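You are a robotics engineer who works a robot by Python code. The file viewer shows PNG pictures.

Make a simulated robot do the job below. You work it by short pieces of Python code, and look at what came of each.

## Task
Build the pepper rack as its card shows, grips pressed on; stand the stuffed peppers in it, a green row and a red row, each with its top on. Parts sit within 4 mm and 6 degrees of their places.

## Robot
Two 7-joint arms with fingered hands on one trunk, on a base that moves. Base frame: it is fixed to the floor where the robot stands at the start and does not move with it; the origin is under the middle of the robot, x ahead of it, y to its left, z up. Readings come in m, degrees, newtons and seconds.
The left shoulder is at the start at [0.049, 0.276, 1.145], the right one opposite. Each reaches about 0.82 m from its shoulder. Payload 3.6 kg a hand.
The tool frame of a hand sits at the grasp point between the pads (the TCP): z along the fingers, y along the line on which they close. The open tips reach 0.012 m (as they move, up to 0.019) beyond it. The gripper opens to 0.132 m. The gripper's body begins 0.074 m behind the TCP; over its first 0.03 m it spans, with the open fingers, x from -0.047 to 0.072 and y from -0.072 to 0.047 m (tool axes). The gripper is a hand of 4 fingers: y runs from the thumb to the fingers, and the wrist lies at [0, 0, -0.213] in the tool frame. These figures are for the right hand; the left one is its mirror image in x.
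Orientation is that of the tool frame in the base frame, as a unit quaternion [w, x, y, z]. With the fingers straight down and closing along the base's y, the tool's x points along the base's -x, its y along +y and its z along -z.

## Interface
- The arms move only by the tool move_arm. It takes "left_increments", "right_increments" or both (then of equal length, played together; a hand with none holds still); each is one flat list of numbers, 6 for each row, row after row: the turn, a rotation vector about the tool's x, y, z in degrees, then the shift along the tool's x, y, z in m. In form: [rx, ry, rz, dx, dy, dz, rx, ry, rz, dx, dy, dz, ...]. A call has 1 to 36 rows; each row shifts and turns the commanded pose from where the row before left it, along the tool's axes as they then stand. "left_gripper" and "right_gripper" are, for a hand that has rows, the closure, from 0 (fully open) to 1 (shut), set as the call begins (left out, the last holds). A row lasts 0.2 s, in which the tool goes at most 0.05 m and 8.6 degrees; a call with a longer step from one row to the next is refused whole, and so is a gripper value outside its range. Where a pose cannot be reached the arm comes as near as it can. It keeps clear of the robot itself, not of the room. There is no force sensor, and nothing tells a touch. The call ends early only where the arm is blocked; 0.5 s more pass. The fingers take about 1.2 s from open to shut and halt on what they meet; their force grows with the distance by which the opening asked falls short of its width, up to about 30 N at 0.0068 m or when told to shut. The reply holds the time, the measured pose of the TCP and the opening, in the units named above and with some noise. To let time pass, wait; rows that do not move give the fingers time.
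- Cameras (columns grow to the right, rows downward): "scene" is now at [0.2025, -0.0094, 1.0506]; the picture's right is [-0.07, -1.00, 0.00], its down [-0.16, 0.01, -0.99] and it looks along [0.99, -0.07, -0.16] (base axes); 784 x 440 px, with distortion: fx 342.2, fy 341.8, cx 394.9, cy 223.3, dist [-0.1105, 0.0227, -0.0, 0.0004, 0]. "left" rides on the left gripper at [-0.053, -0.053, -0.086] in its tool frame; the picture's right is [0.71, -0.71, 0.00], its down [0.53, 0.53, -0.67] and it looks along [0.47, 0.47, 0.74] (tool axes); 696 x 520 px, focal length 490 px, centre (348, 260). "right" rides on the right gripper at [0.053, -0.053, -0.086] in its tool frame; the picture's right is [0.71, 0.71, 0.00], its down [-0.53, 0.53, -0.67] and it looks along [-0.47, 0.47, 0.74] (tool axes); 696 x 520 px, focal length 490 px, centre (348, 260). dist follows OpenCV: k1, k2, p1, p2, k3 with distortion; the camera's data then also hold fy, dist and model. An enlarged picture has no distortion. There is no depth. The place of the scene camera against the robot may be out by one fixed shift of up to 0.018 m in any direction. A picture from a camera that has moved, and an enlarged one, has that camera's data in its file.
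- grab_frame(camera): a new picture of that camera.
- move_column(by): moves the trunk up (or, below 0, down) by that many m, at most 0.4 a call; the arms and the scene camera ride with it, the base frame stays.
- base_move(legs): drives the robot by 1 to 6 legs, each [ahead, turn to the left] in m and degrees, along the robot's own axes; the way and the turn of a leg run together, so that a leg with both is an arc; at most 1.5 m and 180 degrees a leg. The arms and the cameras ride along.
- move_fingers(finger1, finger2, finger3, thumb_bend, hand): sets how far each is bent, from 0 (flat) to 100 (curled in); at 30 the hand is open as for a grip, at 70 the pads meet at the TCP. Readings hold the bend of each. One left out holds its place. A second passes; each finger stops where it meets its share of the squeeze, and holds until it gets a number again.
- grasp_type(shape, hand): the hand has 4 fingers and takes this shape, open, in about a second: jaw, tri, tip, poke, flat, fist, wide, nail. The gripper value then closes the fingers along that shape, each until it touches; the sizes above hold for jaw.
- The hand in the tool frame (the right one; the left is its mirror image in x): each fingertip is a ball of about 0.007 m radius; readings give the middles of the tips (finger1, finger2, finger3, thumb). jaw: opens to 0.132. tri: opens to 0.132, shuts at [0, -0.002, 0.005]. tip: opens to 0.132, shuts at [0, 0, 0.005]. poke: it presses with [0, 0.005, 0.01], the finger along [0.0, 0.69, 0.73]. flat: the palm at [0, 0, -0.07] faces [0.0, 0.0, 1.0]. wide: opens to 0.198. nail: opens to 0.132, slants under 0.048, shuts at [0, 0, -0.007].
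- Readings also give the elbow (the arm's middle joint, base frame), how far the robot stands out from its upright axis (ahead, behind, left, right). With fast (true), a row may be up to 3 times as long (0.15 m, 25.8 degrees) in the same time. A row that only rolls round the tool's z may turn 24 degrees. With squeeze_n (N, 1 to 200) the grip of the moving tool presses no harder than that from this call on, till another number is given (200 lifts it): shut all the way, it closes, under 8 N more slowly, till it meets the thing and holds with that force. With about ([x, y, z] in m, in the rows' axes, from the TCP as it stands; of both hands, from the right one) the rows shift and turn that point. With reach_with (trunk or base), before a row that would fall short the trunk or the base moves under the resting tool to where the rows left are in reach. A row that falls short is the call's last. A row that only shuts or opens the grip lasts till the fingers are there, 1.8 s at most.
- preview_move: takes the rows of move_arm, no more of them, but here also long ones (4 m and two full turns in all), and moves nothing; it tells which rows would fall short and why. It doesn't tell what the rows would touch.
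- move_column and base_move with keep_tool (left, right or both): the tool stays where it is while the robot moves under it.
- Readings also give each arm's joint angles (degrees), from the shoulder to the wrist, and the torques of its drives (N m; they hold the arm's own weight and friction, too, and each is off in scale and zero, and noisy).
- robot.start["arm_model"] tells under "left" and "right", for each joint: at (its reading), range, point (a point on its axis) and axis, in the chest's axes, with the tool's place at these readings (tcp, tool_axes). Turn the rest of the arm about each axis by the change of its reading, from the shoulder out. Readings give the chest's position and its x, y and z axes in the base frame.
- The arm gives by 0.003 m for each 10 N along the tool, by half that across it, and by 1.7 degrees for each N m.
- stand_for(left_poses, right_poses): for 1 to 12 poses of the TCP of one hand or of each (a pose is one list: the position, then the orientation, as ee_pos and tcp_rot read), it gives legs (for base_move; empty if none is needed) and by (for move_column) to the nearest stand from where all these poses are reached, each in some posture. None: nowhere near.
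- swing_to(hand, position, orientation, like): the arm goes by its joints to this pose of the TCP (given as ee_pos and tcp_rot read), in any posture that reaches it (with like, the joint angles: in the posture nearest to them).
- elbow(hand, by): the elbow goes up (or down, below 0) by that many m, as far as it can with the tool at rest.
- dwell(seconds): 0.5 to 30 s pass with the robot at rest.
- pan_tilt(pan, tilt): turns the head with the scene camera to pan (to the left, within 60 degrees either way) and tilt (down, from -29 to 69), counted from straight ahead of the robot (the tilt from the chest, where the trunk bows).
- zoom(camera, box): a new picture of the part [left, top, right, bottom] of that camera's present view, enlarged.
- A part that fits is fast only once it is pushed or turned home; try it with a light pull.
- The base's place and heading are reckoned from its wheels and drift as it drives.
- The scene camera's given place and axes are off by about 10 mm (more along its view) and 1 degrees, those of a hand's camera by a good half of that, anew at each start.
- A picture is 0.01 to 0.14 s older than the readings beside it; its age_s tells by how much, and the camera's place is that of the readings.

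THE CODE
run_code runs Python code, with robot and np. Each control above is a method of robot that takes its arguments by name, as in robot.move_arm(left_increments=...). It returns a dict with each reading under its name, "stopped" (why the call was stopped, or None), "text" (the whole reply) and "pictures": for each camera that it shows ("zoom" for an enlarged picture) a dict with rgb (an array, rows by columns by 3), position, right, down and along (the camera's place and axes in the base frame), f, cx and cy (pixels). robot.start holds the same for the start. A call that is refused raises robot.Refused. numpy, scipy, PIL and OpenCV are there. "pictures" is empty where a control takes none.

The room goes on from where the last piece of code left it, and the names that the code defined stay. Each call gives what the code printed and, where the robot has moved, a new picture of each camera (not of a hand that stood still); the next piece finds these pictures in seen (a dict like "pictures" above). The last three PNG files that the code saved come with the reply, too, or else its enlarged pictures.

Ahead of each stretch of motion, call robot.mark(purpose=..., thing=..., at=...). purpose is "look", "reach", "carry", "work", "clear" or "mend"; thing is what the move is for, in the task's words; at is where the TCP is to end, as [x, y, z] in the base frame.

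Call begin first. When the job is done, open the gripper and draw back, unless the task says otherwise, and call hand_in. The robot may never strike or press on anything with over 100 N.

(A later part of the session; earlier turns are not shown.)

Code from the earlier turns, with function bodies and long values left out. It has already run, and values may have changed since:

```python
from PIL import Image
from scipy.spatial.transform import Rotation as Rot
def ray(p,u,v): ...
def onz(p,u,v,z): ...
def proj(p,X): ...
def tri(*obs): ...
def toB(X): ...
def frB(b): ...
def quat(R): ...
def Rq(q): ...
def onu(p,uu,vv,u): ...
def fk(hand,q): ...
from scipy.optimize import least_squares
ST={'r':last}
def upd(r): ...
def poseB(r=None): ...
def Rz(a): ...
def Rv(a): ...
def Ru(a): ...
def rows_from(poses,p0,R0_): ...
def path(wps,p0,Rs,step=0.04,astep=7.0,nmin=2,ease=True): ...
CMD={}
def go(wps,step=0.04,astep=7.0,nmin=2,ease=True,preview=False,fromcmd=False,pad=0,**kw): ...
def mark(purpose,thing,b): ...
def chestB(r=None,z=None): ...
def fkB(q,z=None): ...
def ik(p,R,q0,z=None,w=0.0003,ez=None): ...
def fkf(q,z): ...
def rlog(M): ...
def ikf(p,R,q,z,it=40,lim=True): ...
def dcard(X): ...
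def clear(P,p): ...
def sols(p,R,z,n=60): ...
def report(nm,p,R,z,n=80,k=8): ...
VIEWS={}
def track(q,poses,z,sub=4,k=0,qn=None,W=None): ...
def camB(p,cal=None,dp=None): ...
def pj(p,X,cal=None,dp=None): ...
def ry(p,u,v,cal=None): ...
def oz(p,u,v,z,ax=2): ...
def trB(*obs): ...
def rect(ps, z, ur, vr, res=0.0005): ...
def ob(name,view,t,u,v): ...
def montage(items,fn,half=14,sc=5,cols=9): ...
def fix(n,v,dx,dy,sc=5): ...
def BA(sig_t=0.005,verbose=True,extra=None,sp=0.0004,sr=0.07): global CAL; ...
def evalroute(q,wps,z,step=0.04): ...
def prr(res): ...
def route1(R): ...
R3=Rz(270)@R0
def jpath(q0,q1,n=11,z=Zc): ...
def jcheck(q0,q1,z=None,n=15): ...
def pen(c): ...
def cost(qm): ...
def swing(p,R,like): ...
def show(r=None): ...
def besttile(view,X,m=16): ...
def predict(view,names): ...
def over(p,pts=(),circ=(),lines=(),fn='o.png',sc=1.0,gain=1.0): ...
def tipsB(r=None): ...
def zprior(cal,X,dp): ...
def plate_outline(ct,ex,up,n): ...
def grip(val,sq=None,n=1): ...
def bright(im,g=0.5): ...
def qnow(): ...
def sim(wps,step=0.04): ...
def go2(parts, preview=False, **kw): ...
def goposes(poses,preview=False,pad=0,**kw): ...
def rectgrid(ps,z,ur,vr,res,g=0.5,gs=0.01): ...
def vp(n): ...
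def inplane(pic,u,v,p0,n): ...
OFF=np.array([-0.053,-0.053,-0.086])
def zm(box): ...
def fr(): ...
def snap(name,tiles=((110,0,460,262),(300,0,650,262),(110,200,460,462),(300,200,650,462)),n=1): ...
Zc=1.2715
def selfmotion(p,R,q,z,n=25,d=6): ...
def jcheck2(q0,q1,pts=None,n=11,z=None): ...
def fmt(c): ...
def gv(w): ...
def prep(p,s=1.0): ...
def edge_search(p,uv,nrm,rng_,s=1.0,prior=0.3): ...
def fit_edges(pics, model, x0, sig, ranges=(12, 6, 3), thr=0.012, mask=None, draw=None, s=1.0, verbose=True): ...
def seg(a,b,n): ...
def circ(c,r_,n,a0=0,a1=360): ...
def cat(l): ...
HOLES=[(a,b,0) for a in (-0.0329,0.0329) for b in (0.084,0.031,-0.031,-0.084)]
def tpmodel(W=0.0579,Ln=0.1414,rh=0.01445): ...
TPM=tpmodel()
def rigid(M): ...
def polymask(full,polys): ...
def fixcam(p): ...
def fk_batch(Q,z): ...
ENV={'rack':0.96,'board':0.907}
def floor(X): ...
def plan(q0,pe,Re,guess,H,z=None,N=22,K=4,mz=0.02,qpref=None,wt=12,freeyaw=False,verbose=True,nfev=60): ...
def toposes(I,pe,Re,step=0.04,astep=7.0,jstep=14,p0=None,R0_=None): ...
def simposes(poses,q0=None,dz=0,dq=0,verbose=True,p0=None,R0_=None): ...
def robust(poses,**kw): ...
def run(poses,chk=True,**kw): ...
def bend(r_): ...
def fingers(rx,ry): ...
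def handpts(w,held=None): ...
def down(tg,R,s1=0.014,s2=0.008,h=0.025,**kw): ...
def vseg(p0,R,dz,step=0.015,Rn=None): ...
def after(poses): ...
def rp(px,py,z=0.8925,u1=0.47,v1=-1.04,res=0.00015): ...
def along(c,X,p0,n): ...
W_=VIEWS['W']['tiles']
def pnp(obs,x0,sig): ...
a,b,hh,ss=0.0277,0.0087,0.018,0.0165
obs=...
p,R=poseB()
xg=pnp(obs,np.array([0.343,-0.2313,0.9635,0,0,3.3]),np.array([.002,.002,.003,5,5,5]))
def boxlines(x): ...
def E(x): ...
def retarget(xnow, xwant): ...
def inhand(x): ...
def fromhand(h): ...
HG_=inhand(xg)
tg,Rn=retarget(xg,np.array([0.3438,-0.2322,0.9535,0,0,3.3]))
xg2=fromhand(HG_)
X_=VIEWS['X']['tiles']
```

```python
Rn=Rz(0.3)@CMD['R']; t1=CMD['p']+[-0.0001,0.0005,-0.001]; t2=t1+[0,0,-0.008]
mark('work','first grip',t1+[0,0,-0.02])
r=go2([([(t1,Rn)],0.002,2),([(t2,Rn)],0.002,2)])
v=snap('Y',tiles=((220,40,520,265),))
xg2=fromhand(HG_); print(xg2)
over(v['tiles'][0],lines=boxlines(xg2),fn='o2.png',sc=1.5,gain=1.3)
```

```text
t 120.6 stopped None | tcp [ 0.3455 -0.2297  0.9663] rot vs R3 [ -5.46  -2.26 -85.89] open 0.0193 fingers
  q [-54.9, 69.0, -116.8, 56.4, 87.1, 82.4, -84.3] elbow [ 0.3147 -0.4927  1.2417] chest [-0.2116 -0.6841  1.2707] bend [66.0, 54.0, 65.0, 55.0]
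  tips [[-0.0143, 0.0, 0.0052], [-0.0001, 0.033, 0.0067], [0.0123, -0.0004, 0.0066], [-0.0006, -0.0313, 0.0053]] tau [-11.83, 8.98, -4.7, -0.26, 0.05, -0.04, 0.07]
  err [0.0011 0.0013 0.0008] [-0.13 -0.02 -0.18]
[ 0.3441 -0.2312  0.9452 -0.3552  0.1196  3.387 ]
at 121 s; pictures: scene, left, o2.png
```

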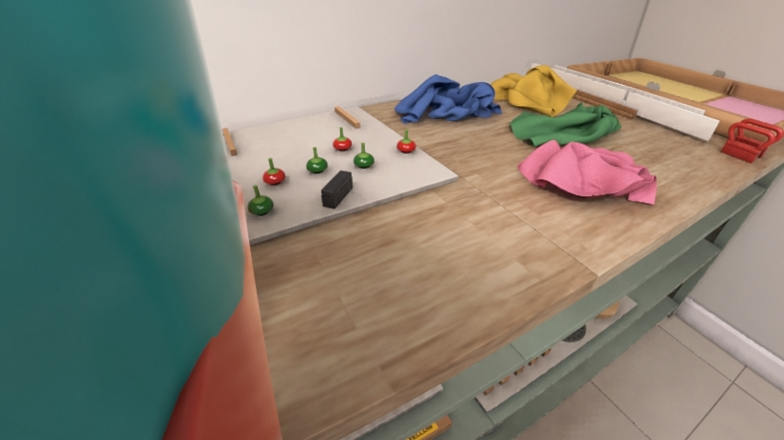

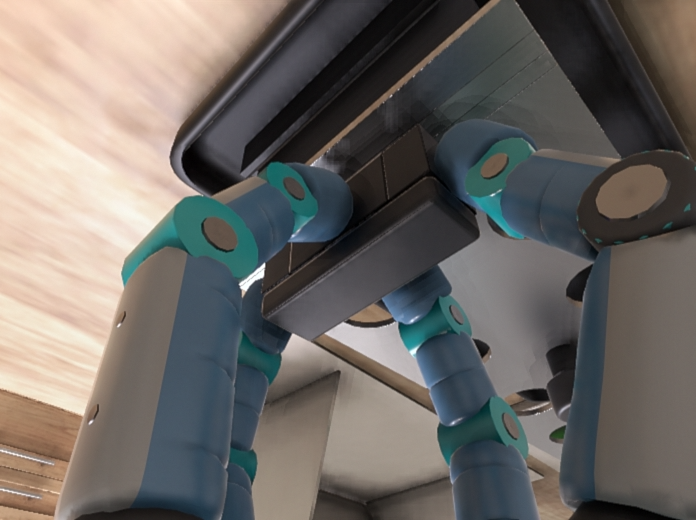

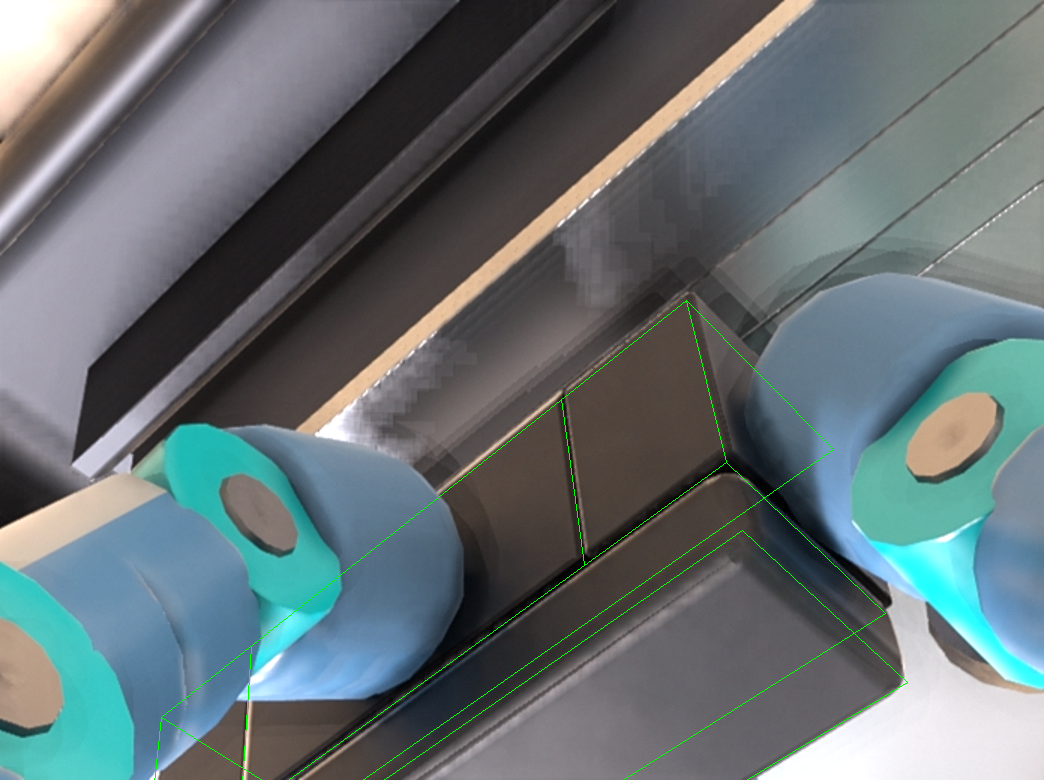

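```python
def force(tau0,q=None,r=None):
    r=r or ST['r']; _,_,_,J=fkf(np.array(r['left_joint angles']),Zc); dt=np.array(r['left_joint torques'])-tau0
    w=np.array([1,1,1,1,2,2,2.]); return np.linalg.lstsq(J[:3].T*w[:,None],dt*w,rcond=None)[0].round(1)
tau0=np.array(ST['r']['left_joint torques'])
r=go2([([(CMD['p']+[0,0,-0.013],CMD['R'])],0.0025,2)]); print('force by hand',force(tau0))
v=snap('Z',tiles=((220,40,520,265),))
xg2=fromhand(HG_); print(xg2)
over(v['tiles'][0],lines=boxlines(xg2),fn='o2.png',sc=1.5,gain=1.3)
```

```text
t 122.2 stopped None | tcp [ 0.3449 -0.2293  0.956 ] rot vs R3 [ -5.44  -2.14 -85.89] open 0.019 fingers
  q [-52.7, 67.1, -120.1, 54.5, 89.6, 82.4, -83.5] elbow [ 0.3115 -0.4918  1.2316] chest [-0.2116 -0.6835  1.2724] bend [66.0, 54.0, 65.0, 55.0]
  tips [[-0.0127, 0.0006, 0.0047], [-0.0001, 0.033, 0.0067], [0.0123, -0.0004, 0.0066], [-0.0006, -0.0313, 0.0053]] tau [-10.19, 7.78, -2.96, -0.96, 0.44, -0.32, 0.11]
  err [0.0004 0.0017 0.0035] [-0.04  0.05 -0.18]
force by hand [ 1.4  1.2 -5.5]
[ 0.344  -0.2307  0.9345 -0.2586  0.181   3.3828]
at 122 s; pictures: scene, left, o2.png
```

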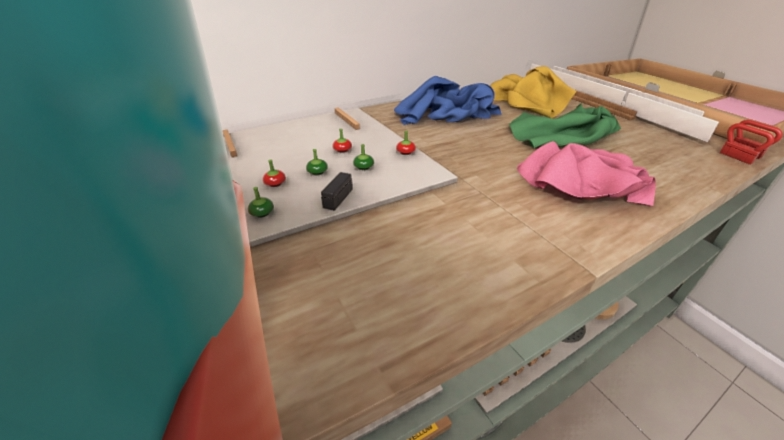

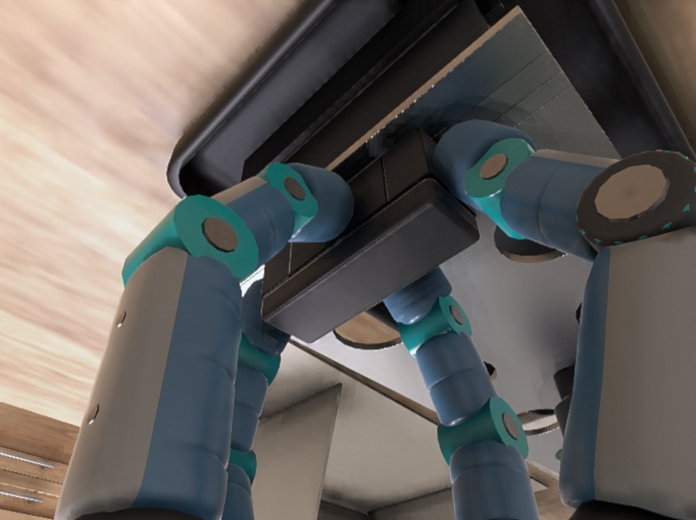

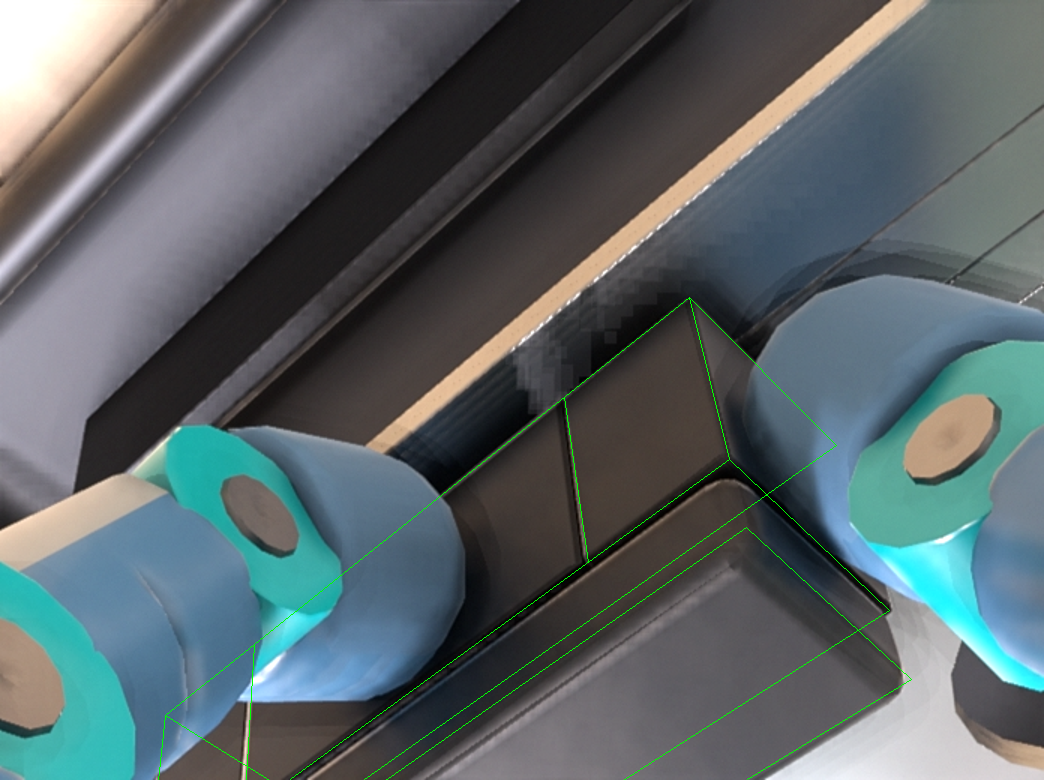

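```python
r=go2([([(CMD['p']+[0,-0.0007,-0.007],CMD['R'])],0.0025,2)]); print('force by hand',force(tau0))
v=snap('Z2',tiles=((220,40,520,265),))
xg2=fromhand(HG_); print(xg2)
over(v['tiles'][0],lines=boxlines(xg2),fn='o2.png',sc=1.5,gain=1.3)
```

```text
t 123.1 stopped None | tcp [ 0.3451 -0.2301  0.9543] rot vs R3 [ -5.02  -1.96 -85.75] open 0.0189 fingers
  q [-52.4, 67.0, -119.9, 54.5, 89.6, 81.7, -83.5] elbow [ 0.3138 -0.4933  1.2298] chest [-0.2121 -0.6839  1.2724] bend [65.0, 54.0, 66.0, 57.0]
  tips [[-0.0129, -0.0002, 0.0072], [-0.0005, 0.0333, 0.0046], [0.0141, -0.0006, 0.0048], [-0.0006, -0.0324, 0.006]] tau [-7.02, 7.04, -1.7, -0.59, 0.36, -0.25, -0.02]
  err [0.0006 0.0017 0.0088] [ 0.35 -0.09 -0.02]
force by hand [  1.5  -0.2 -10.5]
[ 0.3448 -0.2308  0.9328  0.1232  0.0194  3.5407]
at 123 s; pictures: scene, left, o2.png
```

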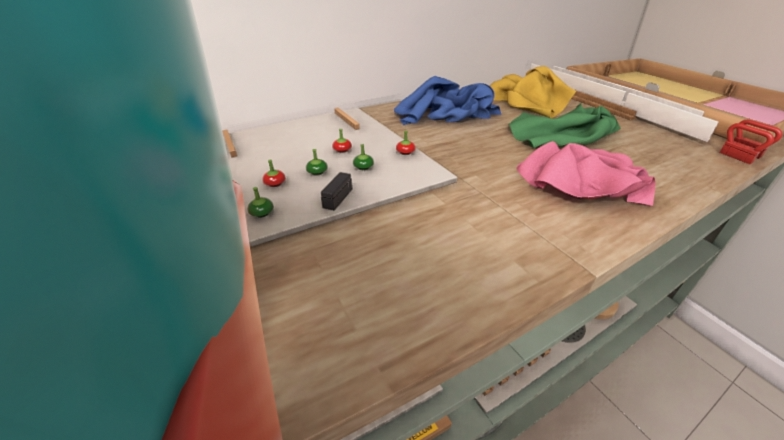

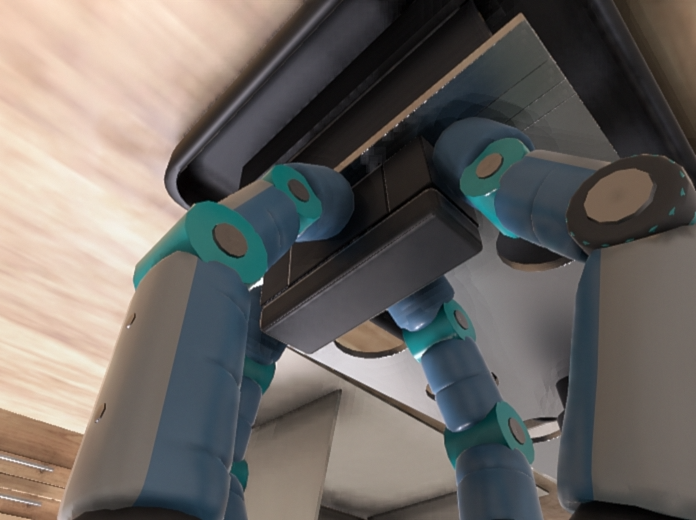

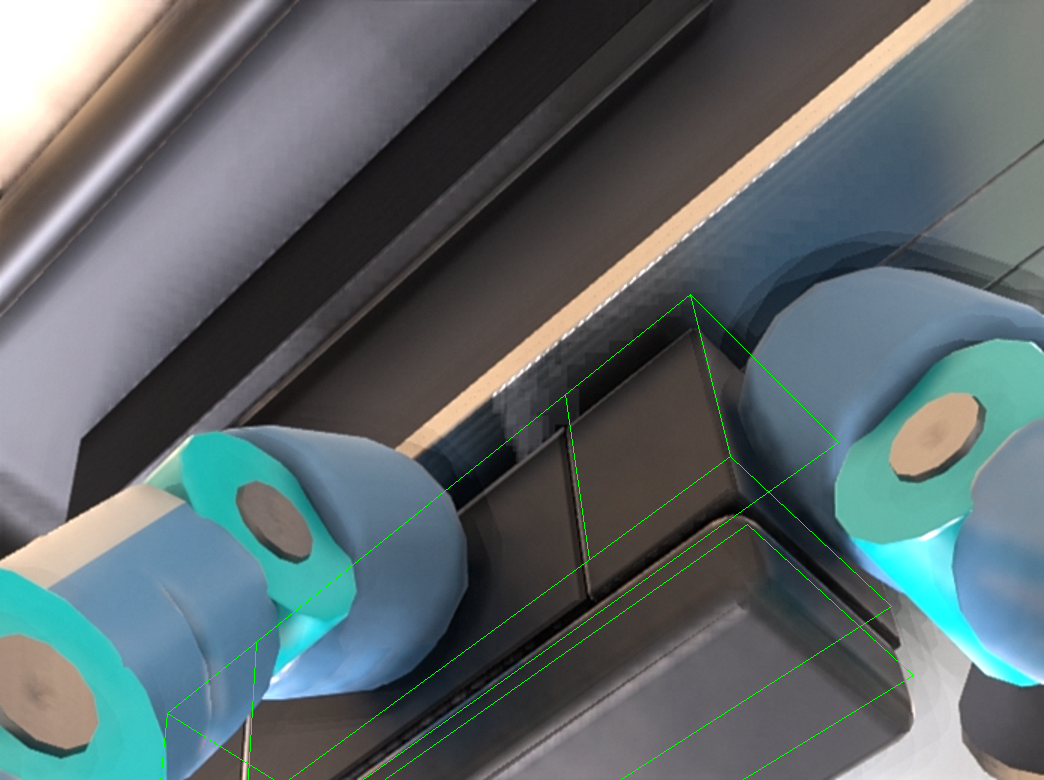

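```python
v=snap('Z3',tiles=((220,40,520,265),(220,130,520,355),(350,90,470,180),(400,0,640,180)))
Z_=v['tiles']; k=1/1.5
obs=[(Z_[0],(695*k,329*k),(a,b,0)),(Z_[0],(566*k,427*k),(ss,b,0)),(Z_[0],(591*k,597*k),(ss,b,hh)),(Z_[0],(735*k,494*k),(a,b,hh)),(Z_[0],(899*k,645*k),(a,-b,hh))]
xg3=pnp(obs,np.array([0.344,-0.2315,0.935,0,0,3.3]),np.array([.002,.002,.003,.7,.7,.7]))
def boxedges():
    return cat([seg((a,b,0),(0.008,b,0),20),seg((a,b,0.001),(a,b,hh),12),seg((ss,b,0.001),(ss,b,hh),12),seg((-ss,b,0.009),(-ss,b,hh),8),seg((-a,b,0.008),(-a,b,hh),8)])
FZ=[[(0,520),(0,230),(130,230),(180,195),(290,155),(345,165),(420,128),(470,108),(535,135),(560,150),(696,140),(696,520),(440,520),(400,330),(390,300),(310,360),(270,400),(255,520)],[(330,140),(430,100),(500,230),(320,365),(250,330)]]
xp,sd,e=fit_edges(Z_+[v['full']],rigid(TPM),[0.3507,-0.359,0.9335,0,0,3.4],[.002,.002,.002,.3,.3,.3],ranges=(20,10,5,3),mask=polymask(v['full'],FZ),draw=(v['full'],'o1.png',1.5))
over(Z_[2],lines=boxlines(xg3),fn='o2.png',sc=1.5,gain=2.2)
```

```text
pose [ 0.3442 -0.2312  0.9359 -0.2481  0.2044  3.3911] sd [0.0002 0.0004 0.0006 0.4213 0.3769 0.4196] res [-0.6 -1.1  0.8  0.3  0.4  0.3  0.2  0.2 -0.8  0.3]
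fit [ 0.3523 -0.3563  0.9366 -0.0897  0.778   3.5551] sd [0.0002 0.0004 0.0006 0.1931 0.4458 0.0917] n 98 inl 92 med 0.34
at 123 s; pictures: o1.png, o2.png
```

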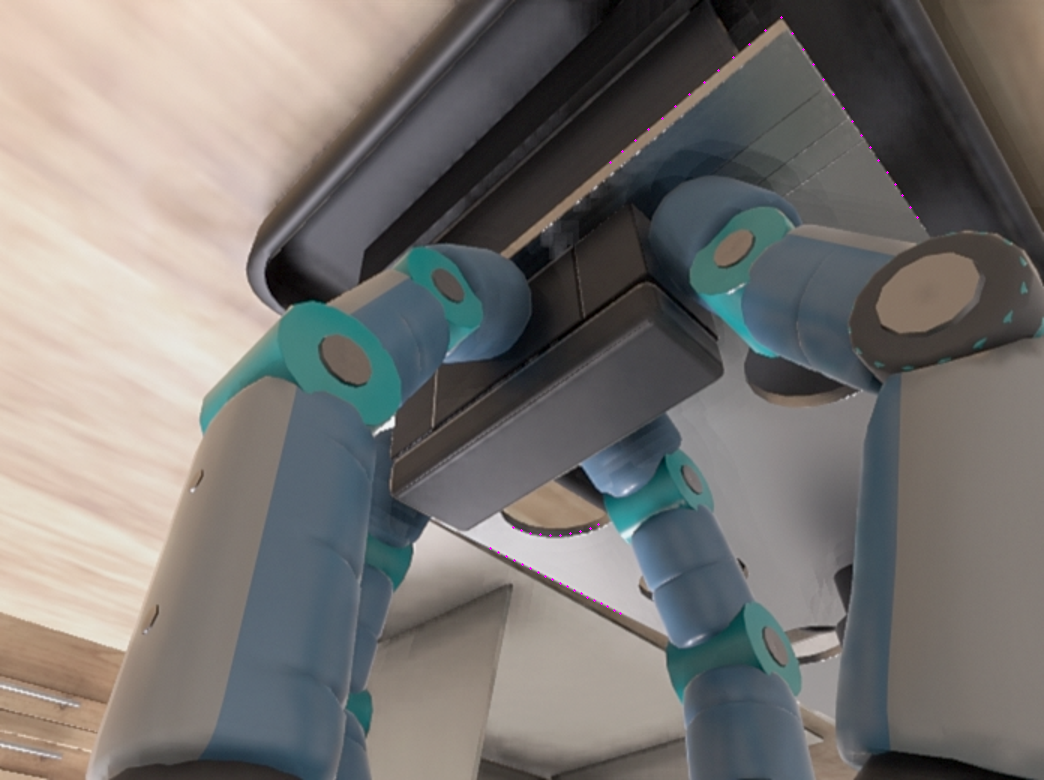

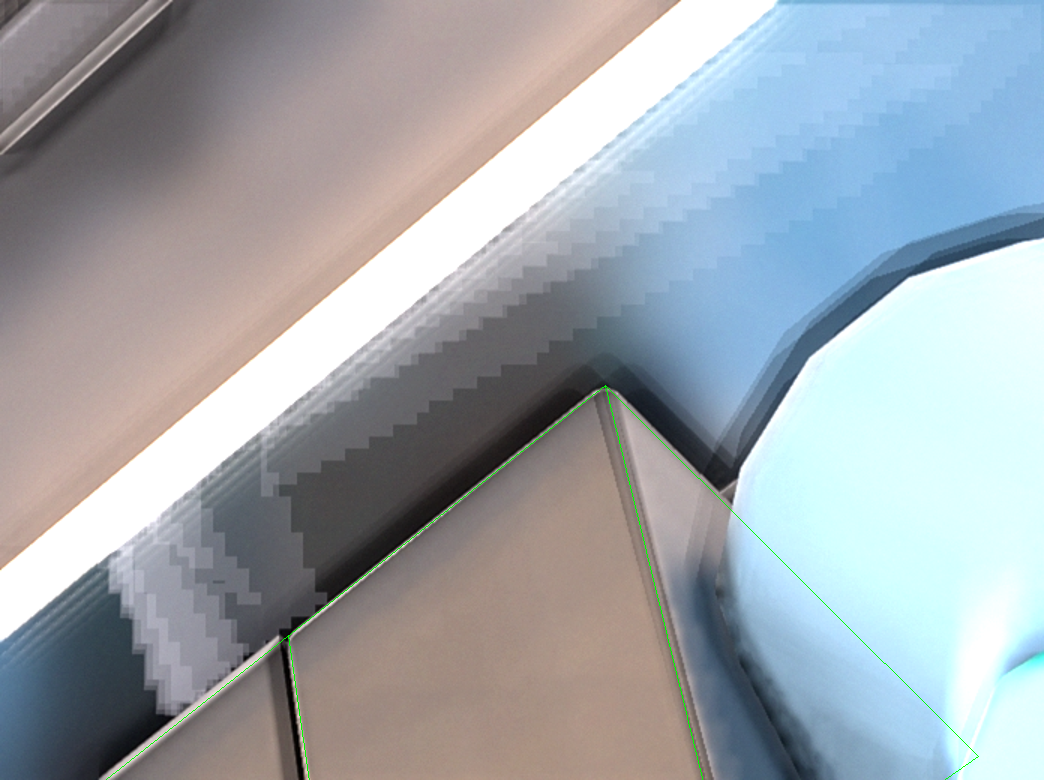

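```python
v=snap('Z4',tiles=((400,0,640,180),(470,180,630,300),(300,290,460,410),(490,350,610,440),(300,60,480,195)))
M2=cat([seg((-0.0579,-0.1414,0),(-0.0579,0.1414,0),200),seg((0.0579,-0.1414,0),(0.0579,0.1414,0),200),seg((-0.0579,0.1414,0),(0.0579,0.1414,0),100)]+[circ(h,0.01445,72) for h in HOLES])
FZ2=[[(0,520),(0,230),(130,230),(180,195),(290,155),(345,165),(420,128),(470,108),(535,135),(560,150),(696,140),(696,520),(555,520),(560,400),(585,265),(490,235),(485,255),(440,280),(460,310),(485,350),(505,405),(535,430),(535,520),(440,520),(435,400),(410,345),(385,310),(310,358),(280,350),(255,520)],[(330,140),(430,100),(500,230),(320,365),(250,330)]]
for z0 in (0.9335,0.9355):
    x0=np.array([0.3507+(z0-0.9335)*0.3,-0.3588+(z0-0.9335)*0.5,z0,0,0,3.4])
    xp,sd,e=fit_edges(v['tiles'],rigid(M2),x0,[.002,.002,.002,.1,.1,.3],ranges=(6,4,2.5),mask=polymask(v['full'],FZ2),draw=(v['full'],'o1.png',2))
    print('plate z at the far tab',xp[2]+0.1275*np.radians(xp[3]))
Image.fromarray(rectgrid(vp('Z4'),0.9335,(0.275,0.41),(-0.33,-0.205),0.00015,0.6)).save('o2.png')
```

```text
fit [ 0.3507 -0.3603  0.9326 -0.3133  0.966   2.947 ] sd [0.0002 0.0001 0.0001 0.0808 0.1208 0.0737] n 96 inl 86 med 0.25
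plate z at the far tab 0.9318582263093715
fit [ 0.3524 -0.3573  0.9373  0.0003 -0.0856  3.5852] sd [0.0001 0.0001 0.0001 0.04   0.0682 0.0455] n 181 inl 181 med 0.19
plate z at the far tab 0.9372673665321779
at 123 s; pictures: o1.png, o2.png
```

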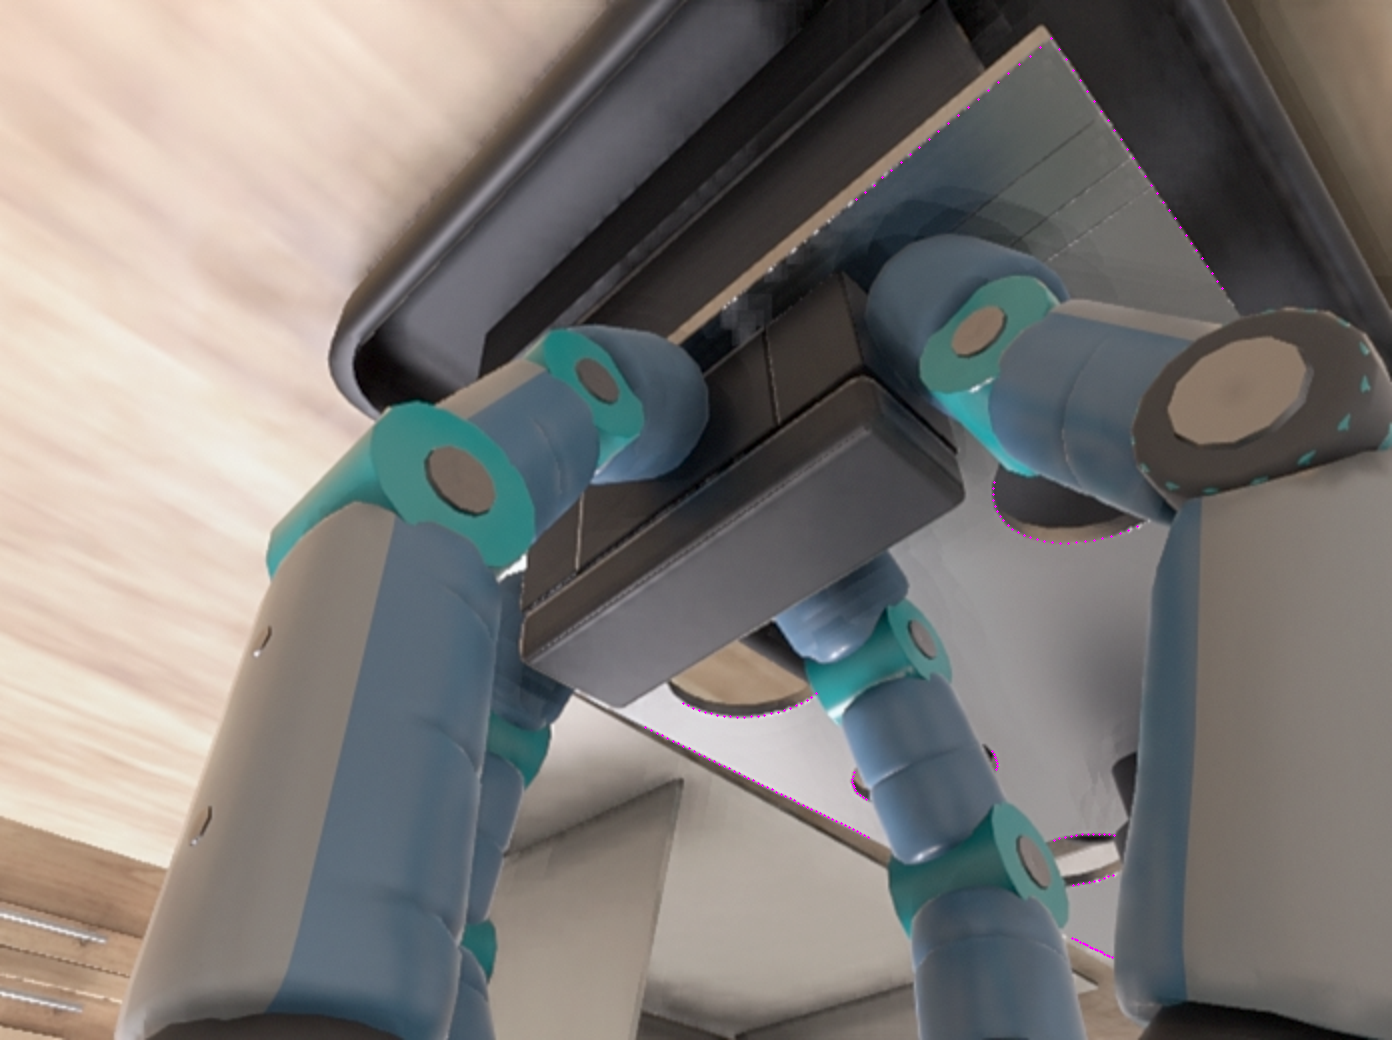

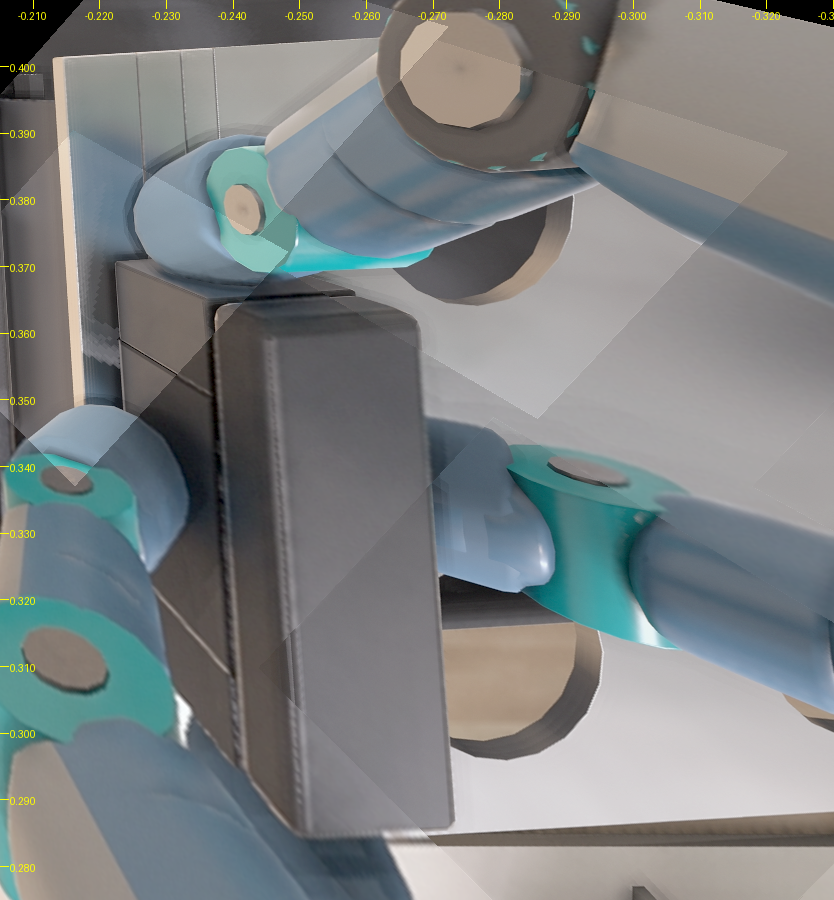

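```python
g=robot.grab_frame(camera='left')['pictures']['left']; print('cam tcp',toB(g['position'])-poseB()[1]@OFF,poseB()[0],CMD['p'])
zc=0.9518
r=go2([([(np.r_[CMD['p'][:2]+[0,0.0005],zc+0.0045],CMD['R'])],0.003,2)]); print('force by hand',force(tau0))
TZ=((400,0,640,180),(470,180,630,300),(300,290,460,410),(490,350,610,440),(300,60,480,195),(220,40,520,265))
v=snap('Z5',tiles=TZ)
for z0 in (0.9335,0.936,0.9385):
    x0=np.array([0.3507+(z0-0.9345)*0.3,-0.3588+(z0-0.9345)*0.5,z0,0,0,3.4])
    xp,sd,e=fit_edges(v['tiles'][:5],rigid(M2),x0,[.002,.002,.002,.7,.3,.3],ranges=(12,6,4,2.5),mask=polymask(v['full'],FZ2))
    print('plate z at the far tab',xp[2]+0.1275*np.radians(xp[3]))
Image.fromarray(np.vstack([bright(np.hstack([VIEWS['Z3']['tiles'][0]['rgb'],v['tiles'][5]['rgb']]),0.7)])).save('o1.png')
```

```text
cam tcp [ 0.346  -0.2302  0.9532] [ 0.3451 -0.2301  0.9543] [ 0.3445 -0.2317  0.9455]
t 124.4 stopped None | tcp [ 0.3454 -0.2313  0.9541] rot vs R3 [ -5.36  -2.41 -85.74] open 0.0192 fingers
  q [-52.7, 67.6, -119.5, 55.6, 89.3, 82.2, -84.1] elbow [ 0.3146 -0.4975  1.2349] chest [-0.211  -0.6828  1.2735] bend [65.0, 54.0, 66.0, 57.0]
  tips [[-0.0129, -0.0002, 0.0072], [-0.0005, 0.0333, 0.0046], [0.0142, -0.0008, 0.0058], [-0.0001, -0.0313, 0.0069]] tau [-14.69, 10.56, -5.62, -0.7, -0.03, 0.13, 0.08]
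  err [ 0.0009 -0.0001 -0.0022] [-0.15 -0.17 -0.01]
force by hand [ 0.1 -0.1  6. ]
fit [ 0.3523 -0.359   0.9344 -0.3657  1.7705  3.5334] sd [0.0001 0.0001 0.0001 0.0723 0.1359 0.0718] n 178 inl 144 med 0.51
plate z at the far tab 0.9336083242534755
fit [ 0.3535 -0.3562  0.9375  0.0878 -1.0783  4.247 ] sd [0.0001 0.0001 0.0001 0.065  0.1263 0.0618] n 180 inl 148 med 0.5
plate z at the far tab 0.937719681146668
fit [ 0.352  -0.3554  0.9375  0.7637  0.1782  3.58  ] sd [0.0001 0.0001 0.0001 0.0734 0.1379 0.0607] n 142 inl 112 med 0.2
plate z at the far tab 0.9392329626200301
at 124 s; pictures: scene, o1.png
```

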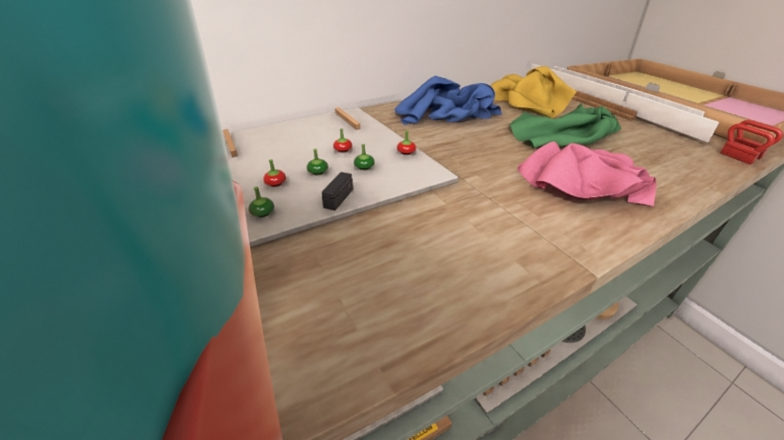

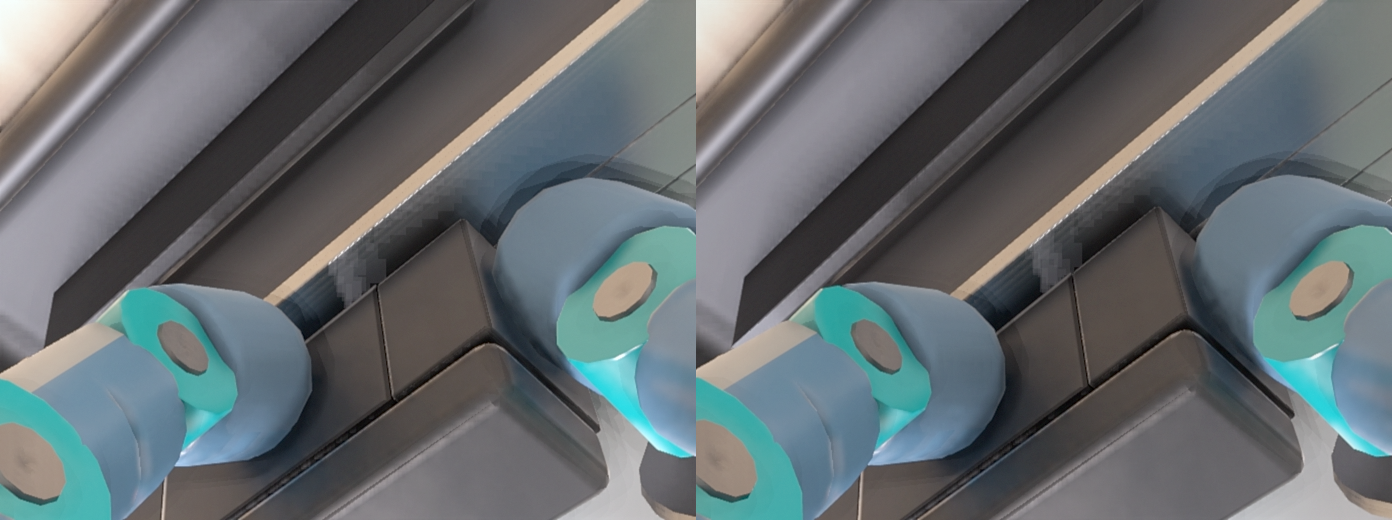

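```python
r=go2([([(CMD['p']+[0,0,0.004],CMD['R'])],0.002,2)]); print('force by hand',force(tau0))
v=snap('Z6',tiles=TZ)
Image.fromarray(np.vstack([bright(np.hstack([VIEWS['Z5']['tiles'][5]['rgb'],v['tiles'][5]['rgb']]),0.7)])).save('o1.png')
```

```text
t 125.2 stopped None | tcp [ 0.3449 -0.2305  0.9589] rot vs R3 [ -5.22  -2.31 -85.9 ] open 0.0194 fingers
  q [-53.1, 68.0, -119.5, 55.9, 89.2, 82.6, -84.2] elbow [ 0.3154 -0.4908  1.2349] chest [-0.2108 -0.6829  1.2735] bend [65.0, 54.0, 66.0, 57.0]
  tips [[-0.0129, -0.0002, 0.0072], [-0.0005, 0.0333, 0.0046], [0.0142, -0.0008, 0.0058], [-0.0001, -0.0313, 0.0069]] tau [-14.64, 9.86, -5.62, -0.28, -0.02, 0.09, 0.02]
  err [ 0.0004  0.0007 -0.0014] [ 0.   -0.2  -0.17]
force by hand [-0.6  0.2  5.2]
at 125 s; pictures: scene, left, o1.png
```

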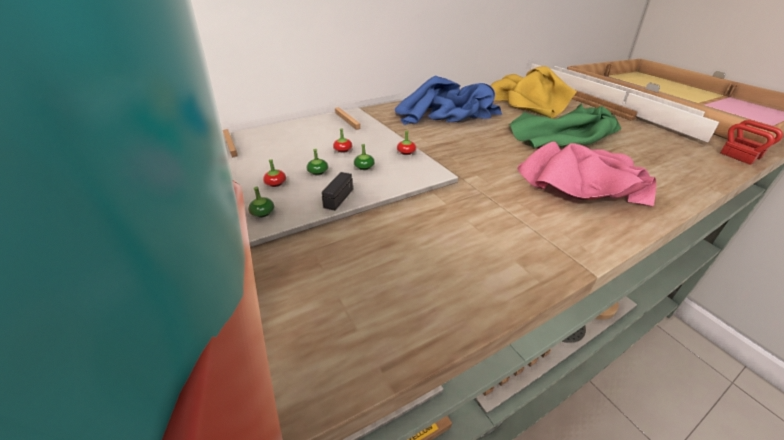

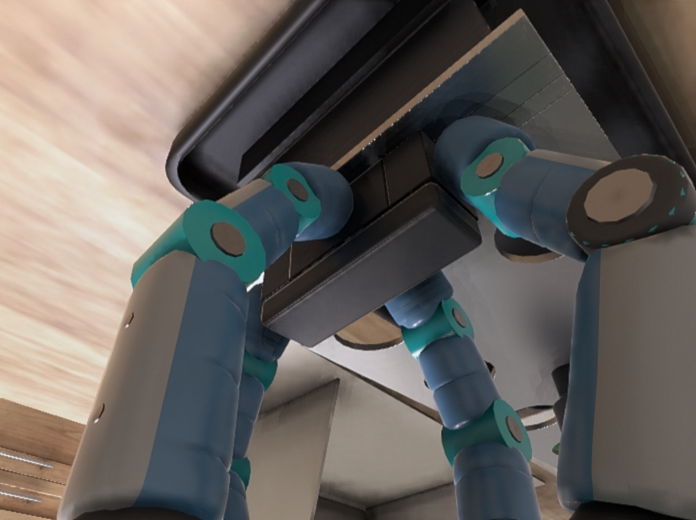

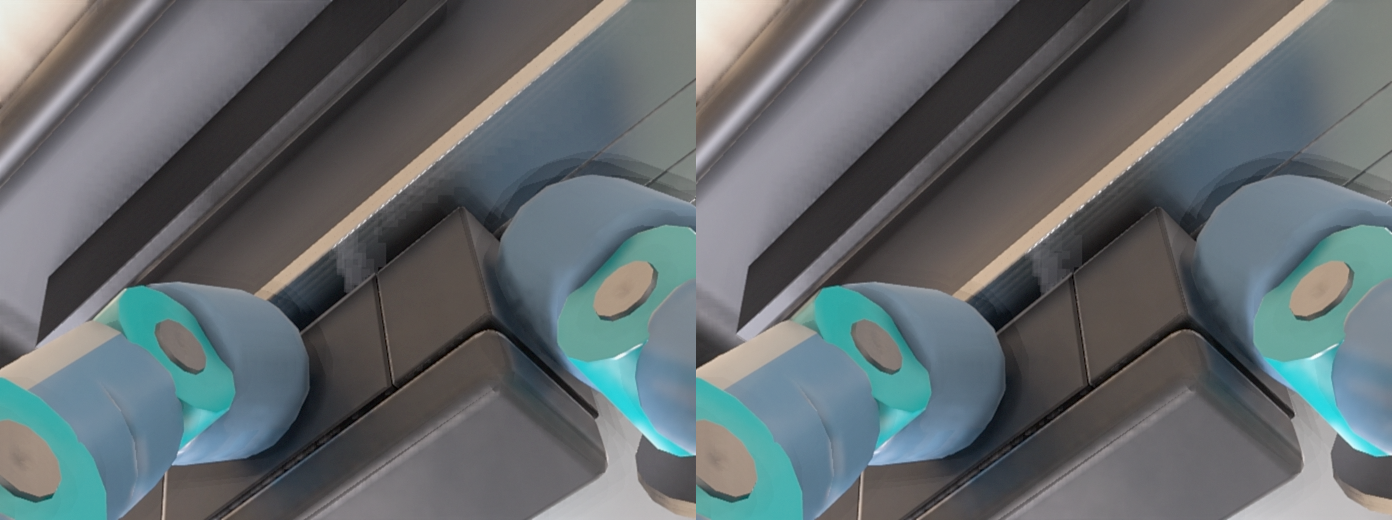

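```python
r=go2([([(np.r_[CMD['p'][:2],0.951],CMD['R'])],0.003,2)]); print('force by hand',force(tau0))
c0=CMD['p'].copy(); mark('clear','first grip',c0+[0,0,0.05])
r=upd(robot.move_fingers(finger1=bend(0.028),finger3=bend(0.028),finger2=bend(0.046),thumb_bend=bend(0.046),hand='left')); show()
ENV['rack']=0.962
lift=vseg(CMD['p'],CMD['R'],0.045,0.015); q1=after(lift); GA=np.array([0.2585,-0.921,0.8925]); pe=GA+[0,0,0.065]
PLN={}
for yaw,guess in [(-139.5,[[-30,125,-70,95,30,45,-20],[10,90,-20,110,-100,70,30]]),(-49.5,[[-30,125,-70,95,30,45,0],[10,90,-20,110,-100,70,120]]),(-229.5,[[-30,125,-70,95,30,45,-50],[10,90,-20,110,-100,70,-60]])]:
    Re=Rz(yaw)@R3; print(yaw); I=plan(q1,pe,Re,guess,handpts(0.085),K=5,N=26); ps=lift+toposes(I,pe,Re,p0=lift[-1][0],R0_=lift[-1][1]); print(robust(ps)); PLN[yaw]=(I,ps)
```

```text
t 126.2 stopped None | tcp [ 0.3446 -0.2317  0.9534] rot vs R3 [ -5.19  -2.19 -85.9 ] open 0.0192 fingers
  q [-52.8, 67.3, -119.2, 55.0, 89.2, 81.8, -83.8] elbow [ 0.3136 -0.4922  1.2323] chest [-0.2105 -0.6839  1.2736] bend [65.0, 54.0, 66.0, 57.0]
  tips [[-0.0129, -0.0002, 0.0072], [-0.0005, 0.0333, 0.0046], [0.0142, -0.0008, 0.0058], [-0.0001, -0.0313, 0.0069]] tau [-11.79, 7.56, -4.03, -0.4, -0.12, -0.1, 0.12]
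  err [ 0.0001 -0.0005  0.0024] [ 0.09 -0.13 -0.17]
force by hand [-1.   0.6 -1.9]
t 127.4 stopped None | tcp [ 0.3436 -0.2317  0.9522] rot vs R3 [ -5.34  -2.29 -85.64] open 0.0398 fingers
  q [-52.7, 67.2, -119.1, 55.0, 89.1, 81.8, -83.8] elbow [ 0.3139 -0.493   1.2311] chest [-0.2105 -0.6837  1.2736] bend [57.0, 46.0, 57.0, 46.0]
  tips [[-0.0275, 0.0001, 0.0048], [0.0, 0.0472, 0.0054], [0.0279, -0.0002, 0.0051], [0.0, -0.0476, 0.0067]] tau [-11.74, 8.53, -4.38, -0.38, 0.09, -0.07, 0.05]
-139.5
plan end [  -4.  103.  -27.  129. -100.   58.   78.] {'hor': 0.294, 'zc': 0.018, 'card': 0.076, 'hcard': 0.19, 'wall': 0.068, 'shelf': 0.057, 'mar': 14.699, 'tilt': 26.657, 'sv': 0.067, 'len': 0.747, 'err': 0.0, 'cost': 35.393}
  sim n 32 [  -3.  103.  -29.  129. -100.   58.   78.] mar 11 dq 12 err 0.0 clr [0.068 0.056 0.058]
  sim n 32 [   6.  104.  -39.  130. -101.   56.   78.] mar 13 dq 12 err 0.0 clr [0.068 0.056 0.057]
  sim n 32 [ -14.  100.  -15.  129. -100.   62.   77.] mar 9 dq 13 err 0.0 clr [0.068 0.056 0.058]
True
-49.5
plan end [ -15.   97.  -13.  129. -102.   64.  166.] {'hor': 0.473, 'zc': 0.018, 'card': 0.076, 'hcard': 0.144, 'wall': 0.066, 'shelf': 0.057, 'mar': 5.863, 'tilt': 28.386, 'sv': 0.035, 'len': 0.747, 'err': 0.0, 'cost': 46.022}
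  sim n 29 [ -12.   99.  -16.  129. -101.   62.  167.] mar 5 dq 14 err 0.0001 clr [0.068 0.054 0.058]
  sim n 29 [  -1.  103.  -31.  129. -101.   57.  168.] mar 4 dq 14 err 0.0001 clr [0.068 0.054 0.059]
  sim n 29 [-49. 146.  -5. 127. -77.  14. 164.] mar 1 dq 13 err 0.0 clr [0.068 0.054 0.055]
False
-229.5
plan end [  -5.  103.  -26.  129. -100.   58.  -12.] {'hor': 0.374, 'zc': 0.018, 'card': 0.076, 'hcard': 0.19, 'wall': 0.054, 'shelf': 0.056, 'mar': 14.667, 'tilt': 25.879, 'sv': 0.066, 'len': 0.749, 'err': 0.0, 'cost': 32.911}
  sim n 33 [  -3.  103.  -28.  129. -100.   58.  -12.] mar 11 dq 10 err 0.0 clr [0.068 0.061 0.056]
  sim n 33 [   6.  104.  -39.  130. -101.   56.  -12.] mar 13 dq 10 err 0.0 clr [0.068 0.061 0.055]
  sim n 33 [ -14.  100.  -14.  129. -100.   62.  -14.] mar 9 dq 11 err 0.0 clr [0.068 0.061 0.057]
True
at 127 s; pictures: scene, left
```

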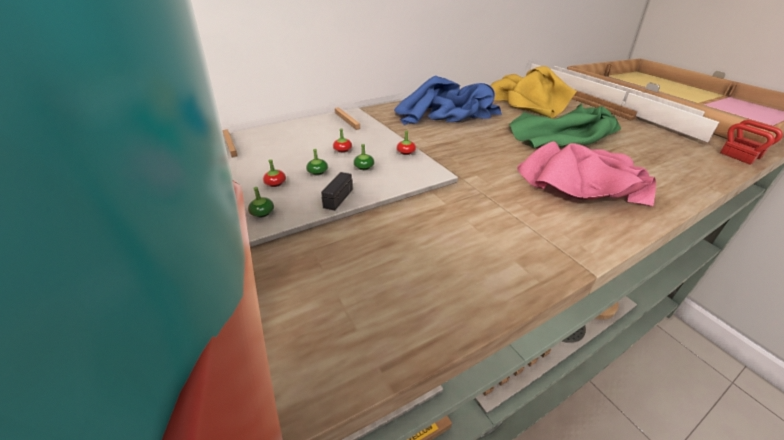

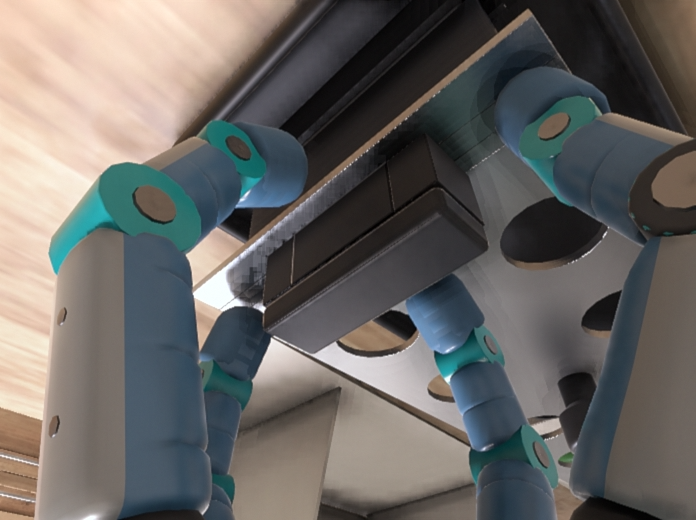

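```python
I,ps=PLN[-139.5]
mark('reach','second grip',GA)
r=run(ps)
v=snap('AA',tiles=((200,30,500,255),(110,0,460,262),(300,0,650,262)))
Image.fromarray(rectgrid(vp('AA'),0.8925,(0.215,0.305),(-0.965,-0.875),0.00015,0.45)).save('o1.png')
```

```text
t 134.4 stopped None | tcp [ 0.2605 -0.9198  0.9605] rot vs R3 [  -0.29    0.06 -139.47] open 0.0393 fingers
  q [-6.8, 103.7, -24.6, 129.1, -99.2, 57.0, 76.7] elbow [ 0.3804 -0.7128  1.3374] chest [-0.2105 -0.684   1.2756] bend [57.0, 46.0, 57.0, 46.0]
  tips [[-0.0275, 0.0001, 0.0048], [0.0, 0.0472, 0.0054], [0.0279, -0.0002, 0.0051], [0.0, -0.0476, 0.0067]] tau [4.37, 9.98, 4.09, -0.3, 0.15, -0.2, 0.01]
  err [0.002  0.0012 0.003 ] [-0.04  0.23  0.03]
at 134 s; pictures: scene, left, o1.png
```

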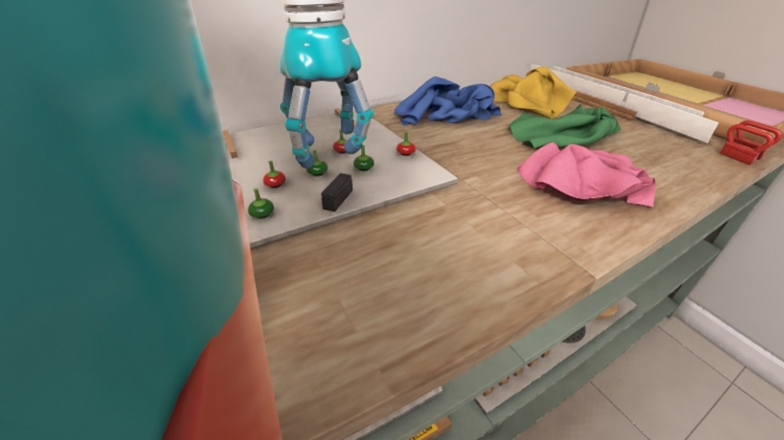

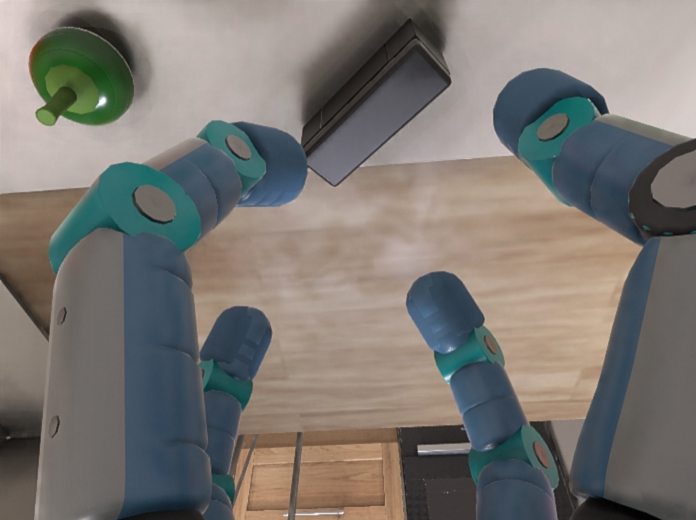

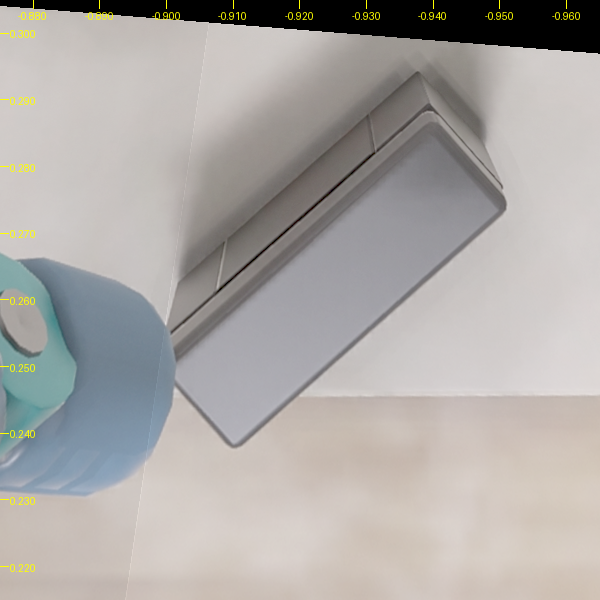

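```python
def bias(k=0.7): return k*(CMD['est']-CMD['p'])
GA=np.array([0.2622,-0.9251,0.8875]); Rg=Rz(-48.4-90)@R3
print(CMD['est'],bias())
r=down(GA-bias(),Rg)
f=fr(); print('est',CMD['est'],GA)
xa=np.array([GA[0],GA[1],0.868,0,0,-48.4]); over(f,lines=boxlines(xa),fn='o1.png',sc=1.5,gain=1.3)
```

```text
[ 0.2597 -0.9201  0.9597] [0.0008 0.0006 0.0016]
t 136.5 stopped None | tcp [ 0.2622 -0.9251  0.8868] rot vs R3 [  -0.     -0.   -138.49] open 0.0393 fingers
  q [-3.8, 87.5, -31.3, 121.3, -112.5, 62.1, 76.7] elbow [ 0.3818 -0.7088  1.244 ] chest [-0.2106 -0.6839  1.2756] bend [57.0, 46.0, 57.0, 46.0]
  tips [[-0.0275, 0.0001, 0.0048], [0.0, 0.0472, 0.0054], [0.0279, -0.0002, 0.0051], [0.0, -0.0476, 0.0067]] tau [4.59, 10.38, 4.44, 1.23, 0.02, -0.15, 0.12]
  err [0.0009 0.0006 0.0009] [-0.    0.   -0.09]
est [ 0.2624 -0.9252  0.8865] [ 0.2622 -0.9251  0.8875]
at 137 s; pictures: scene, left, o1.png
```

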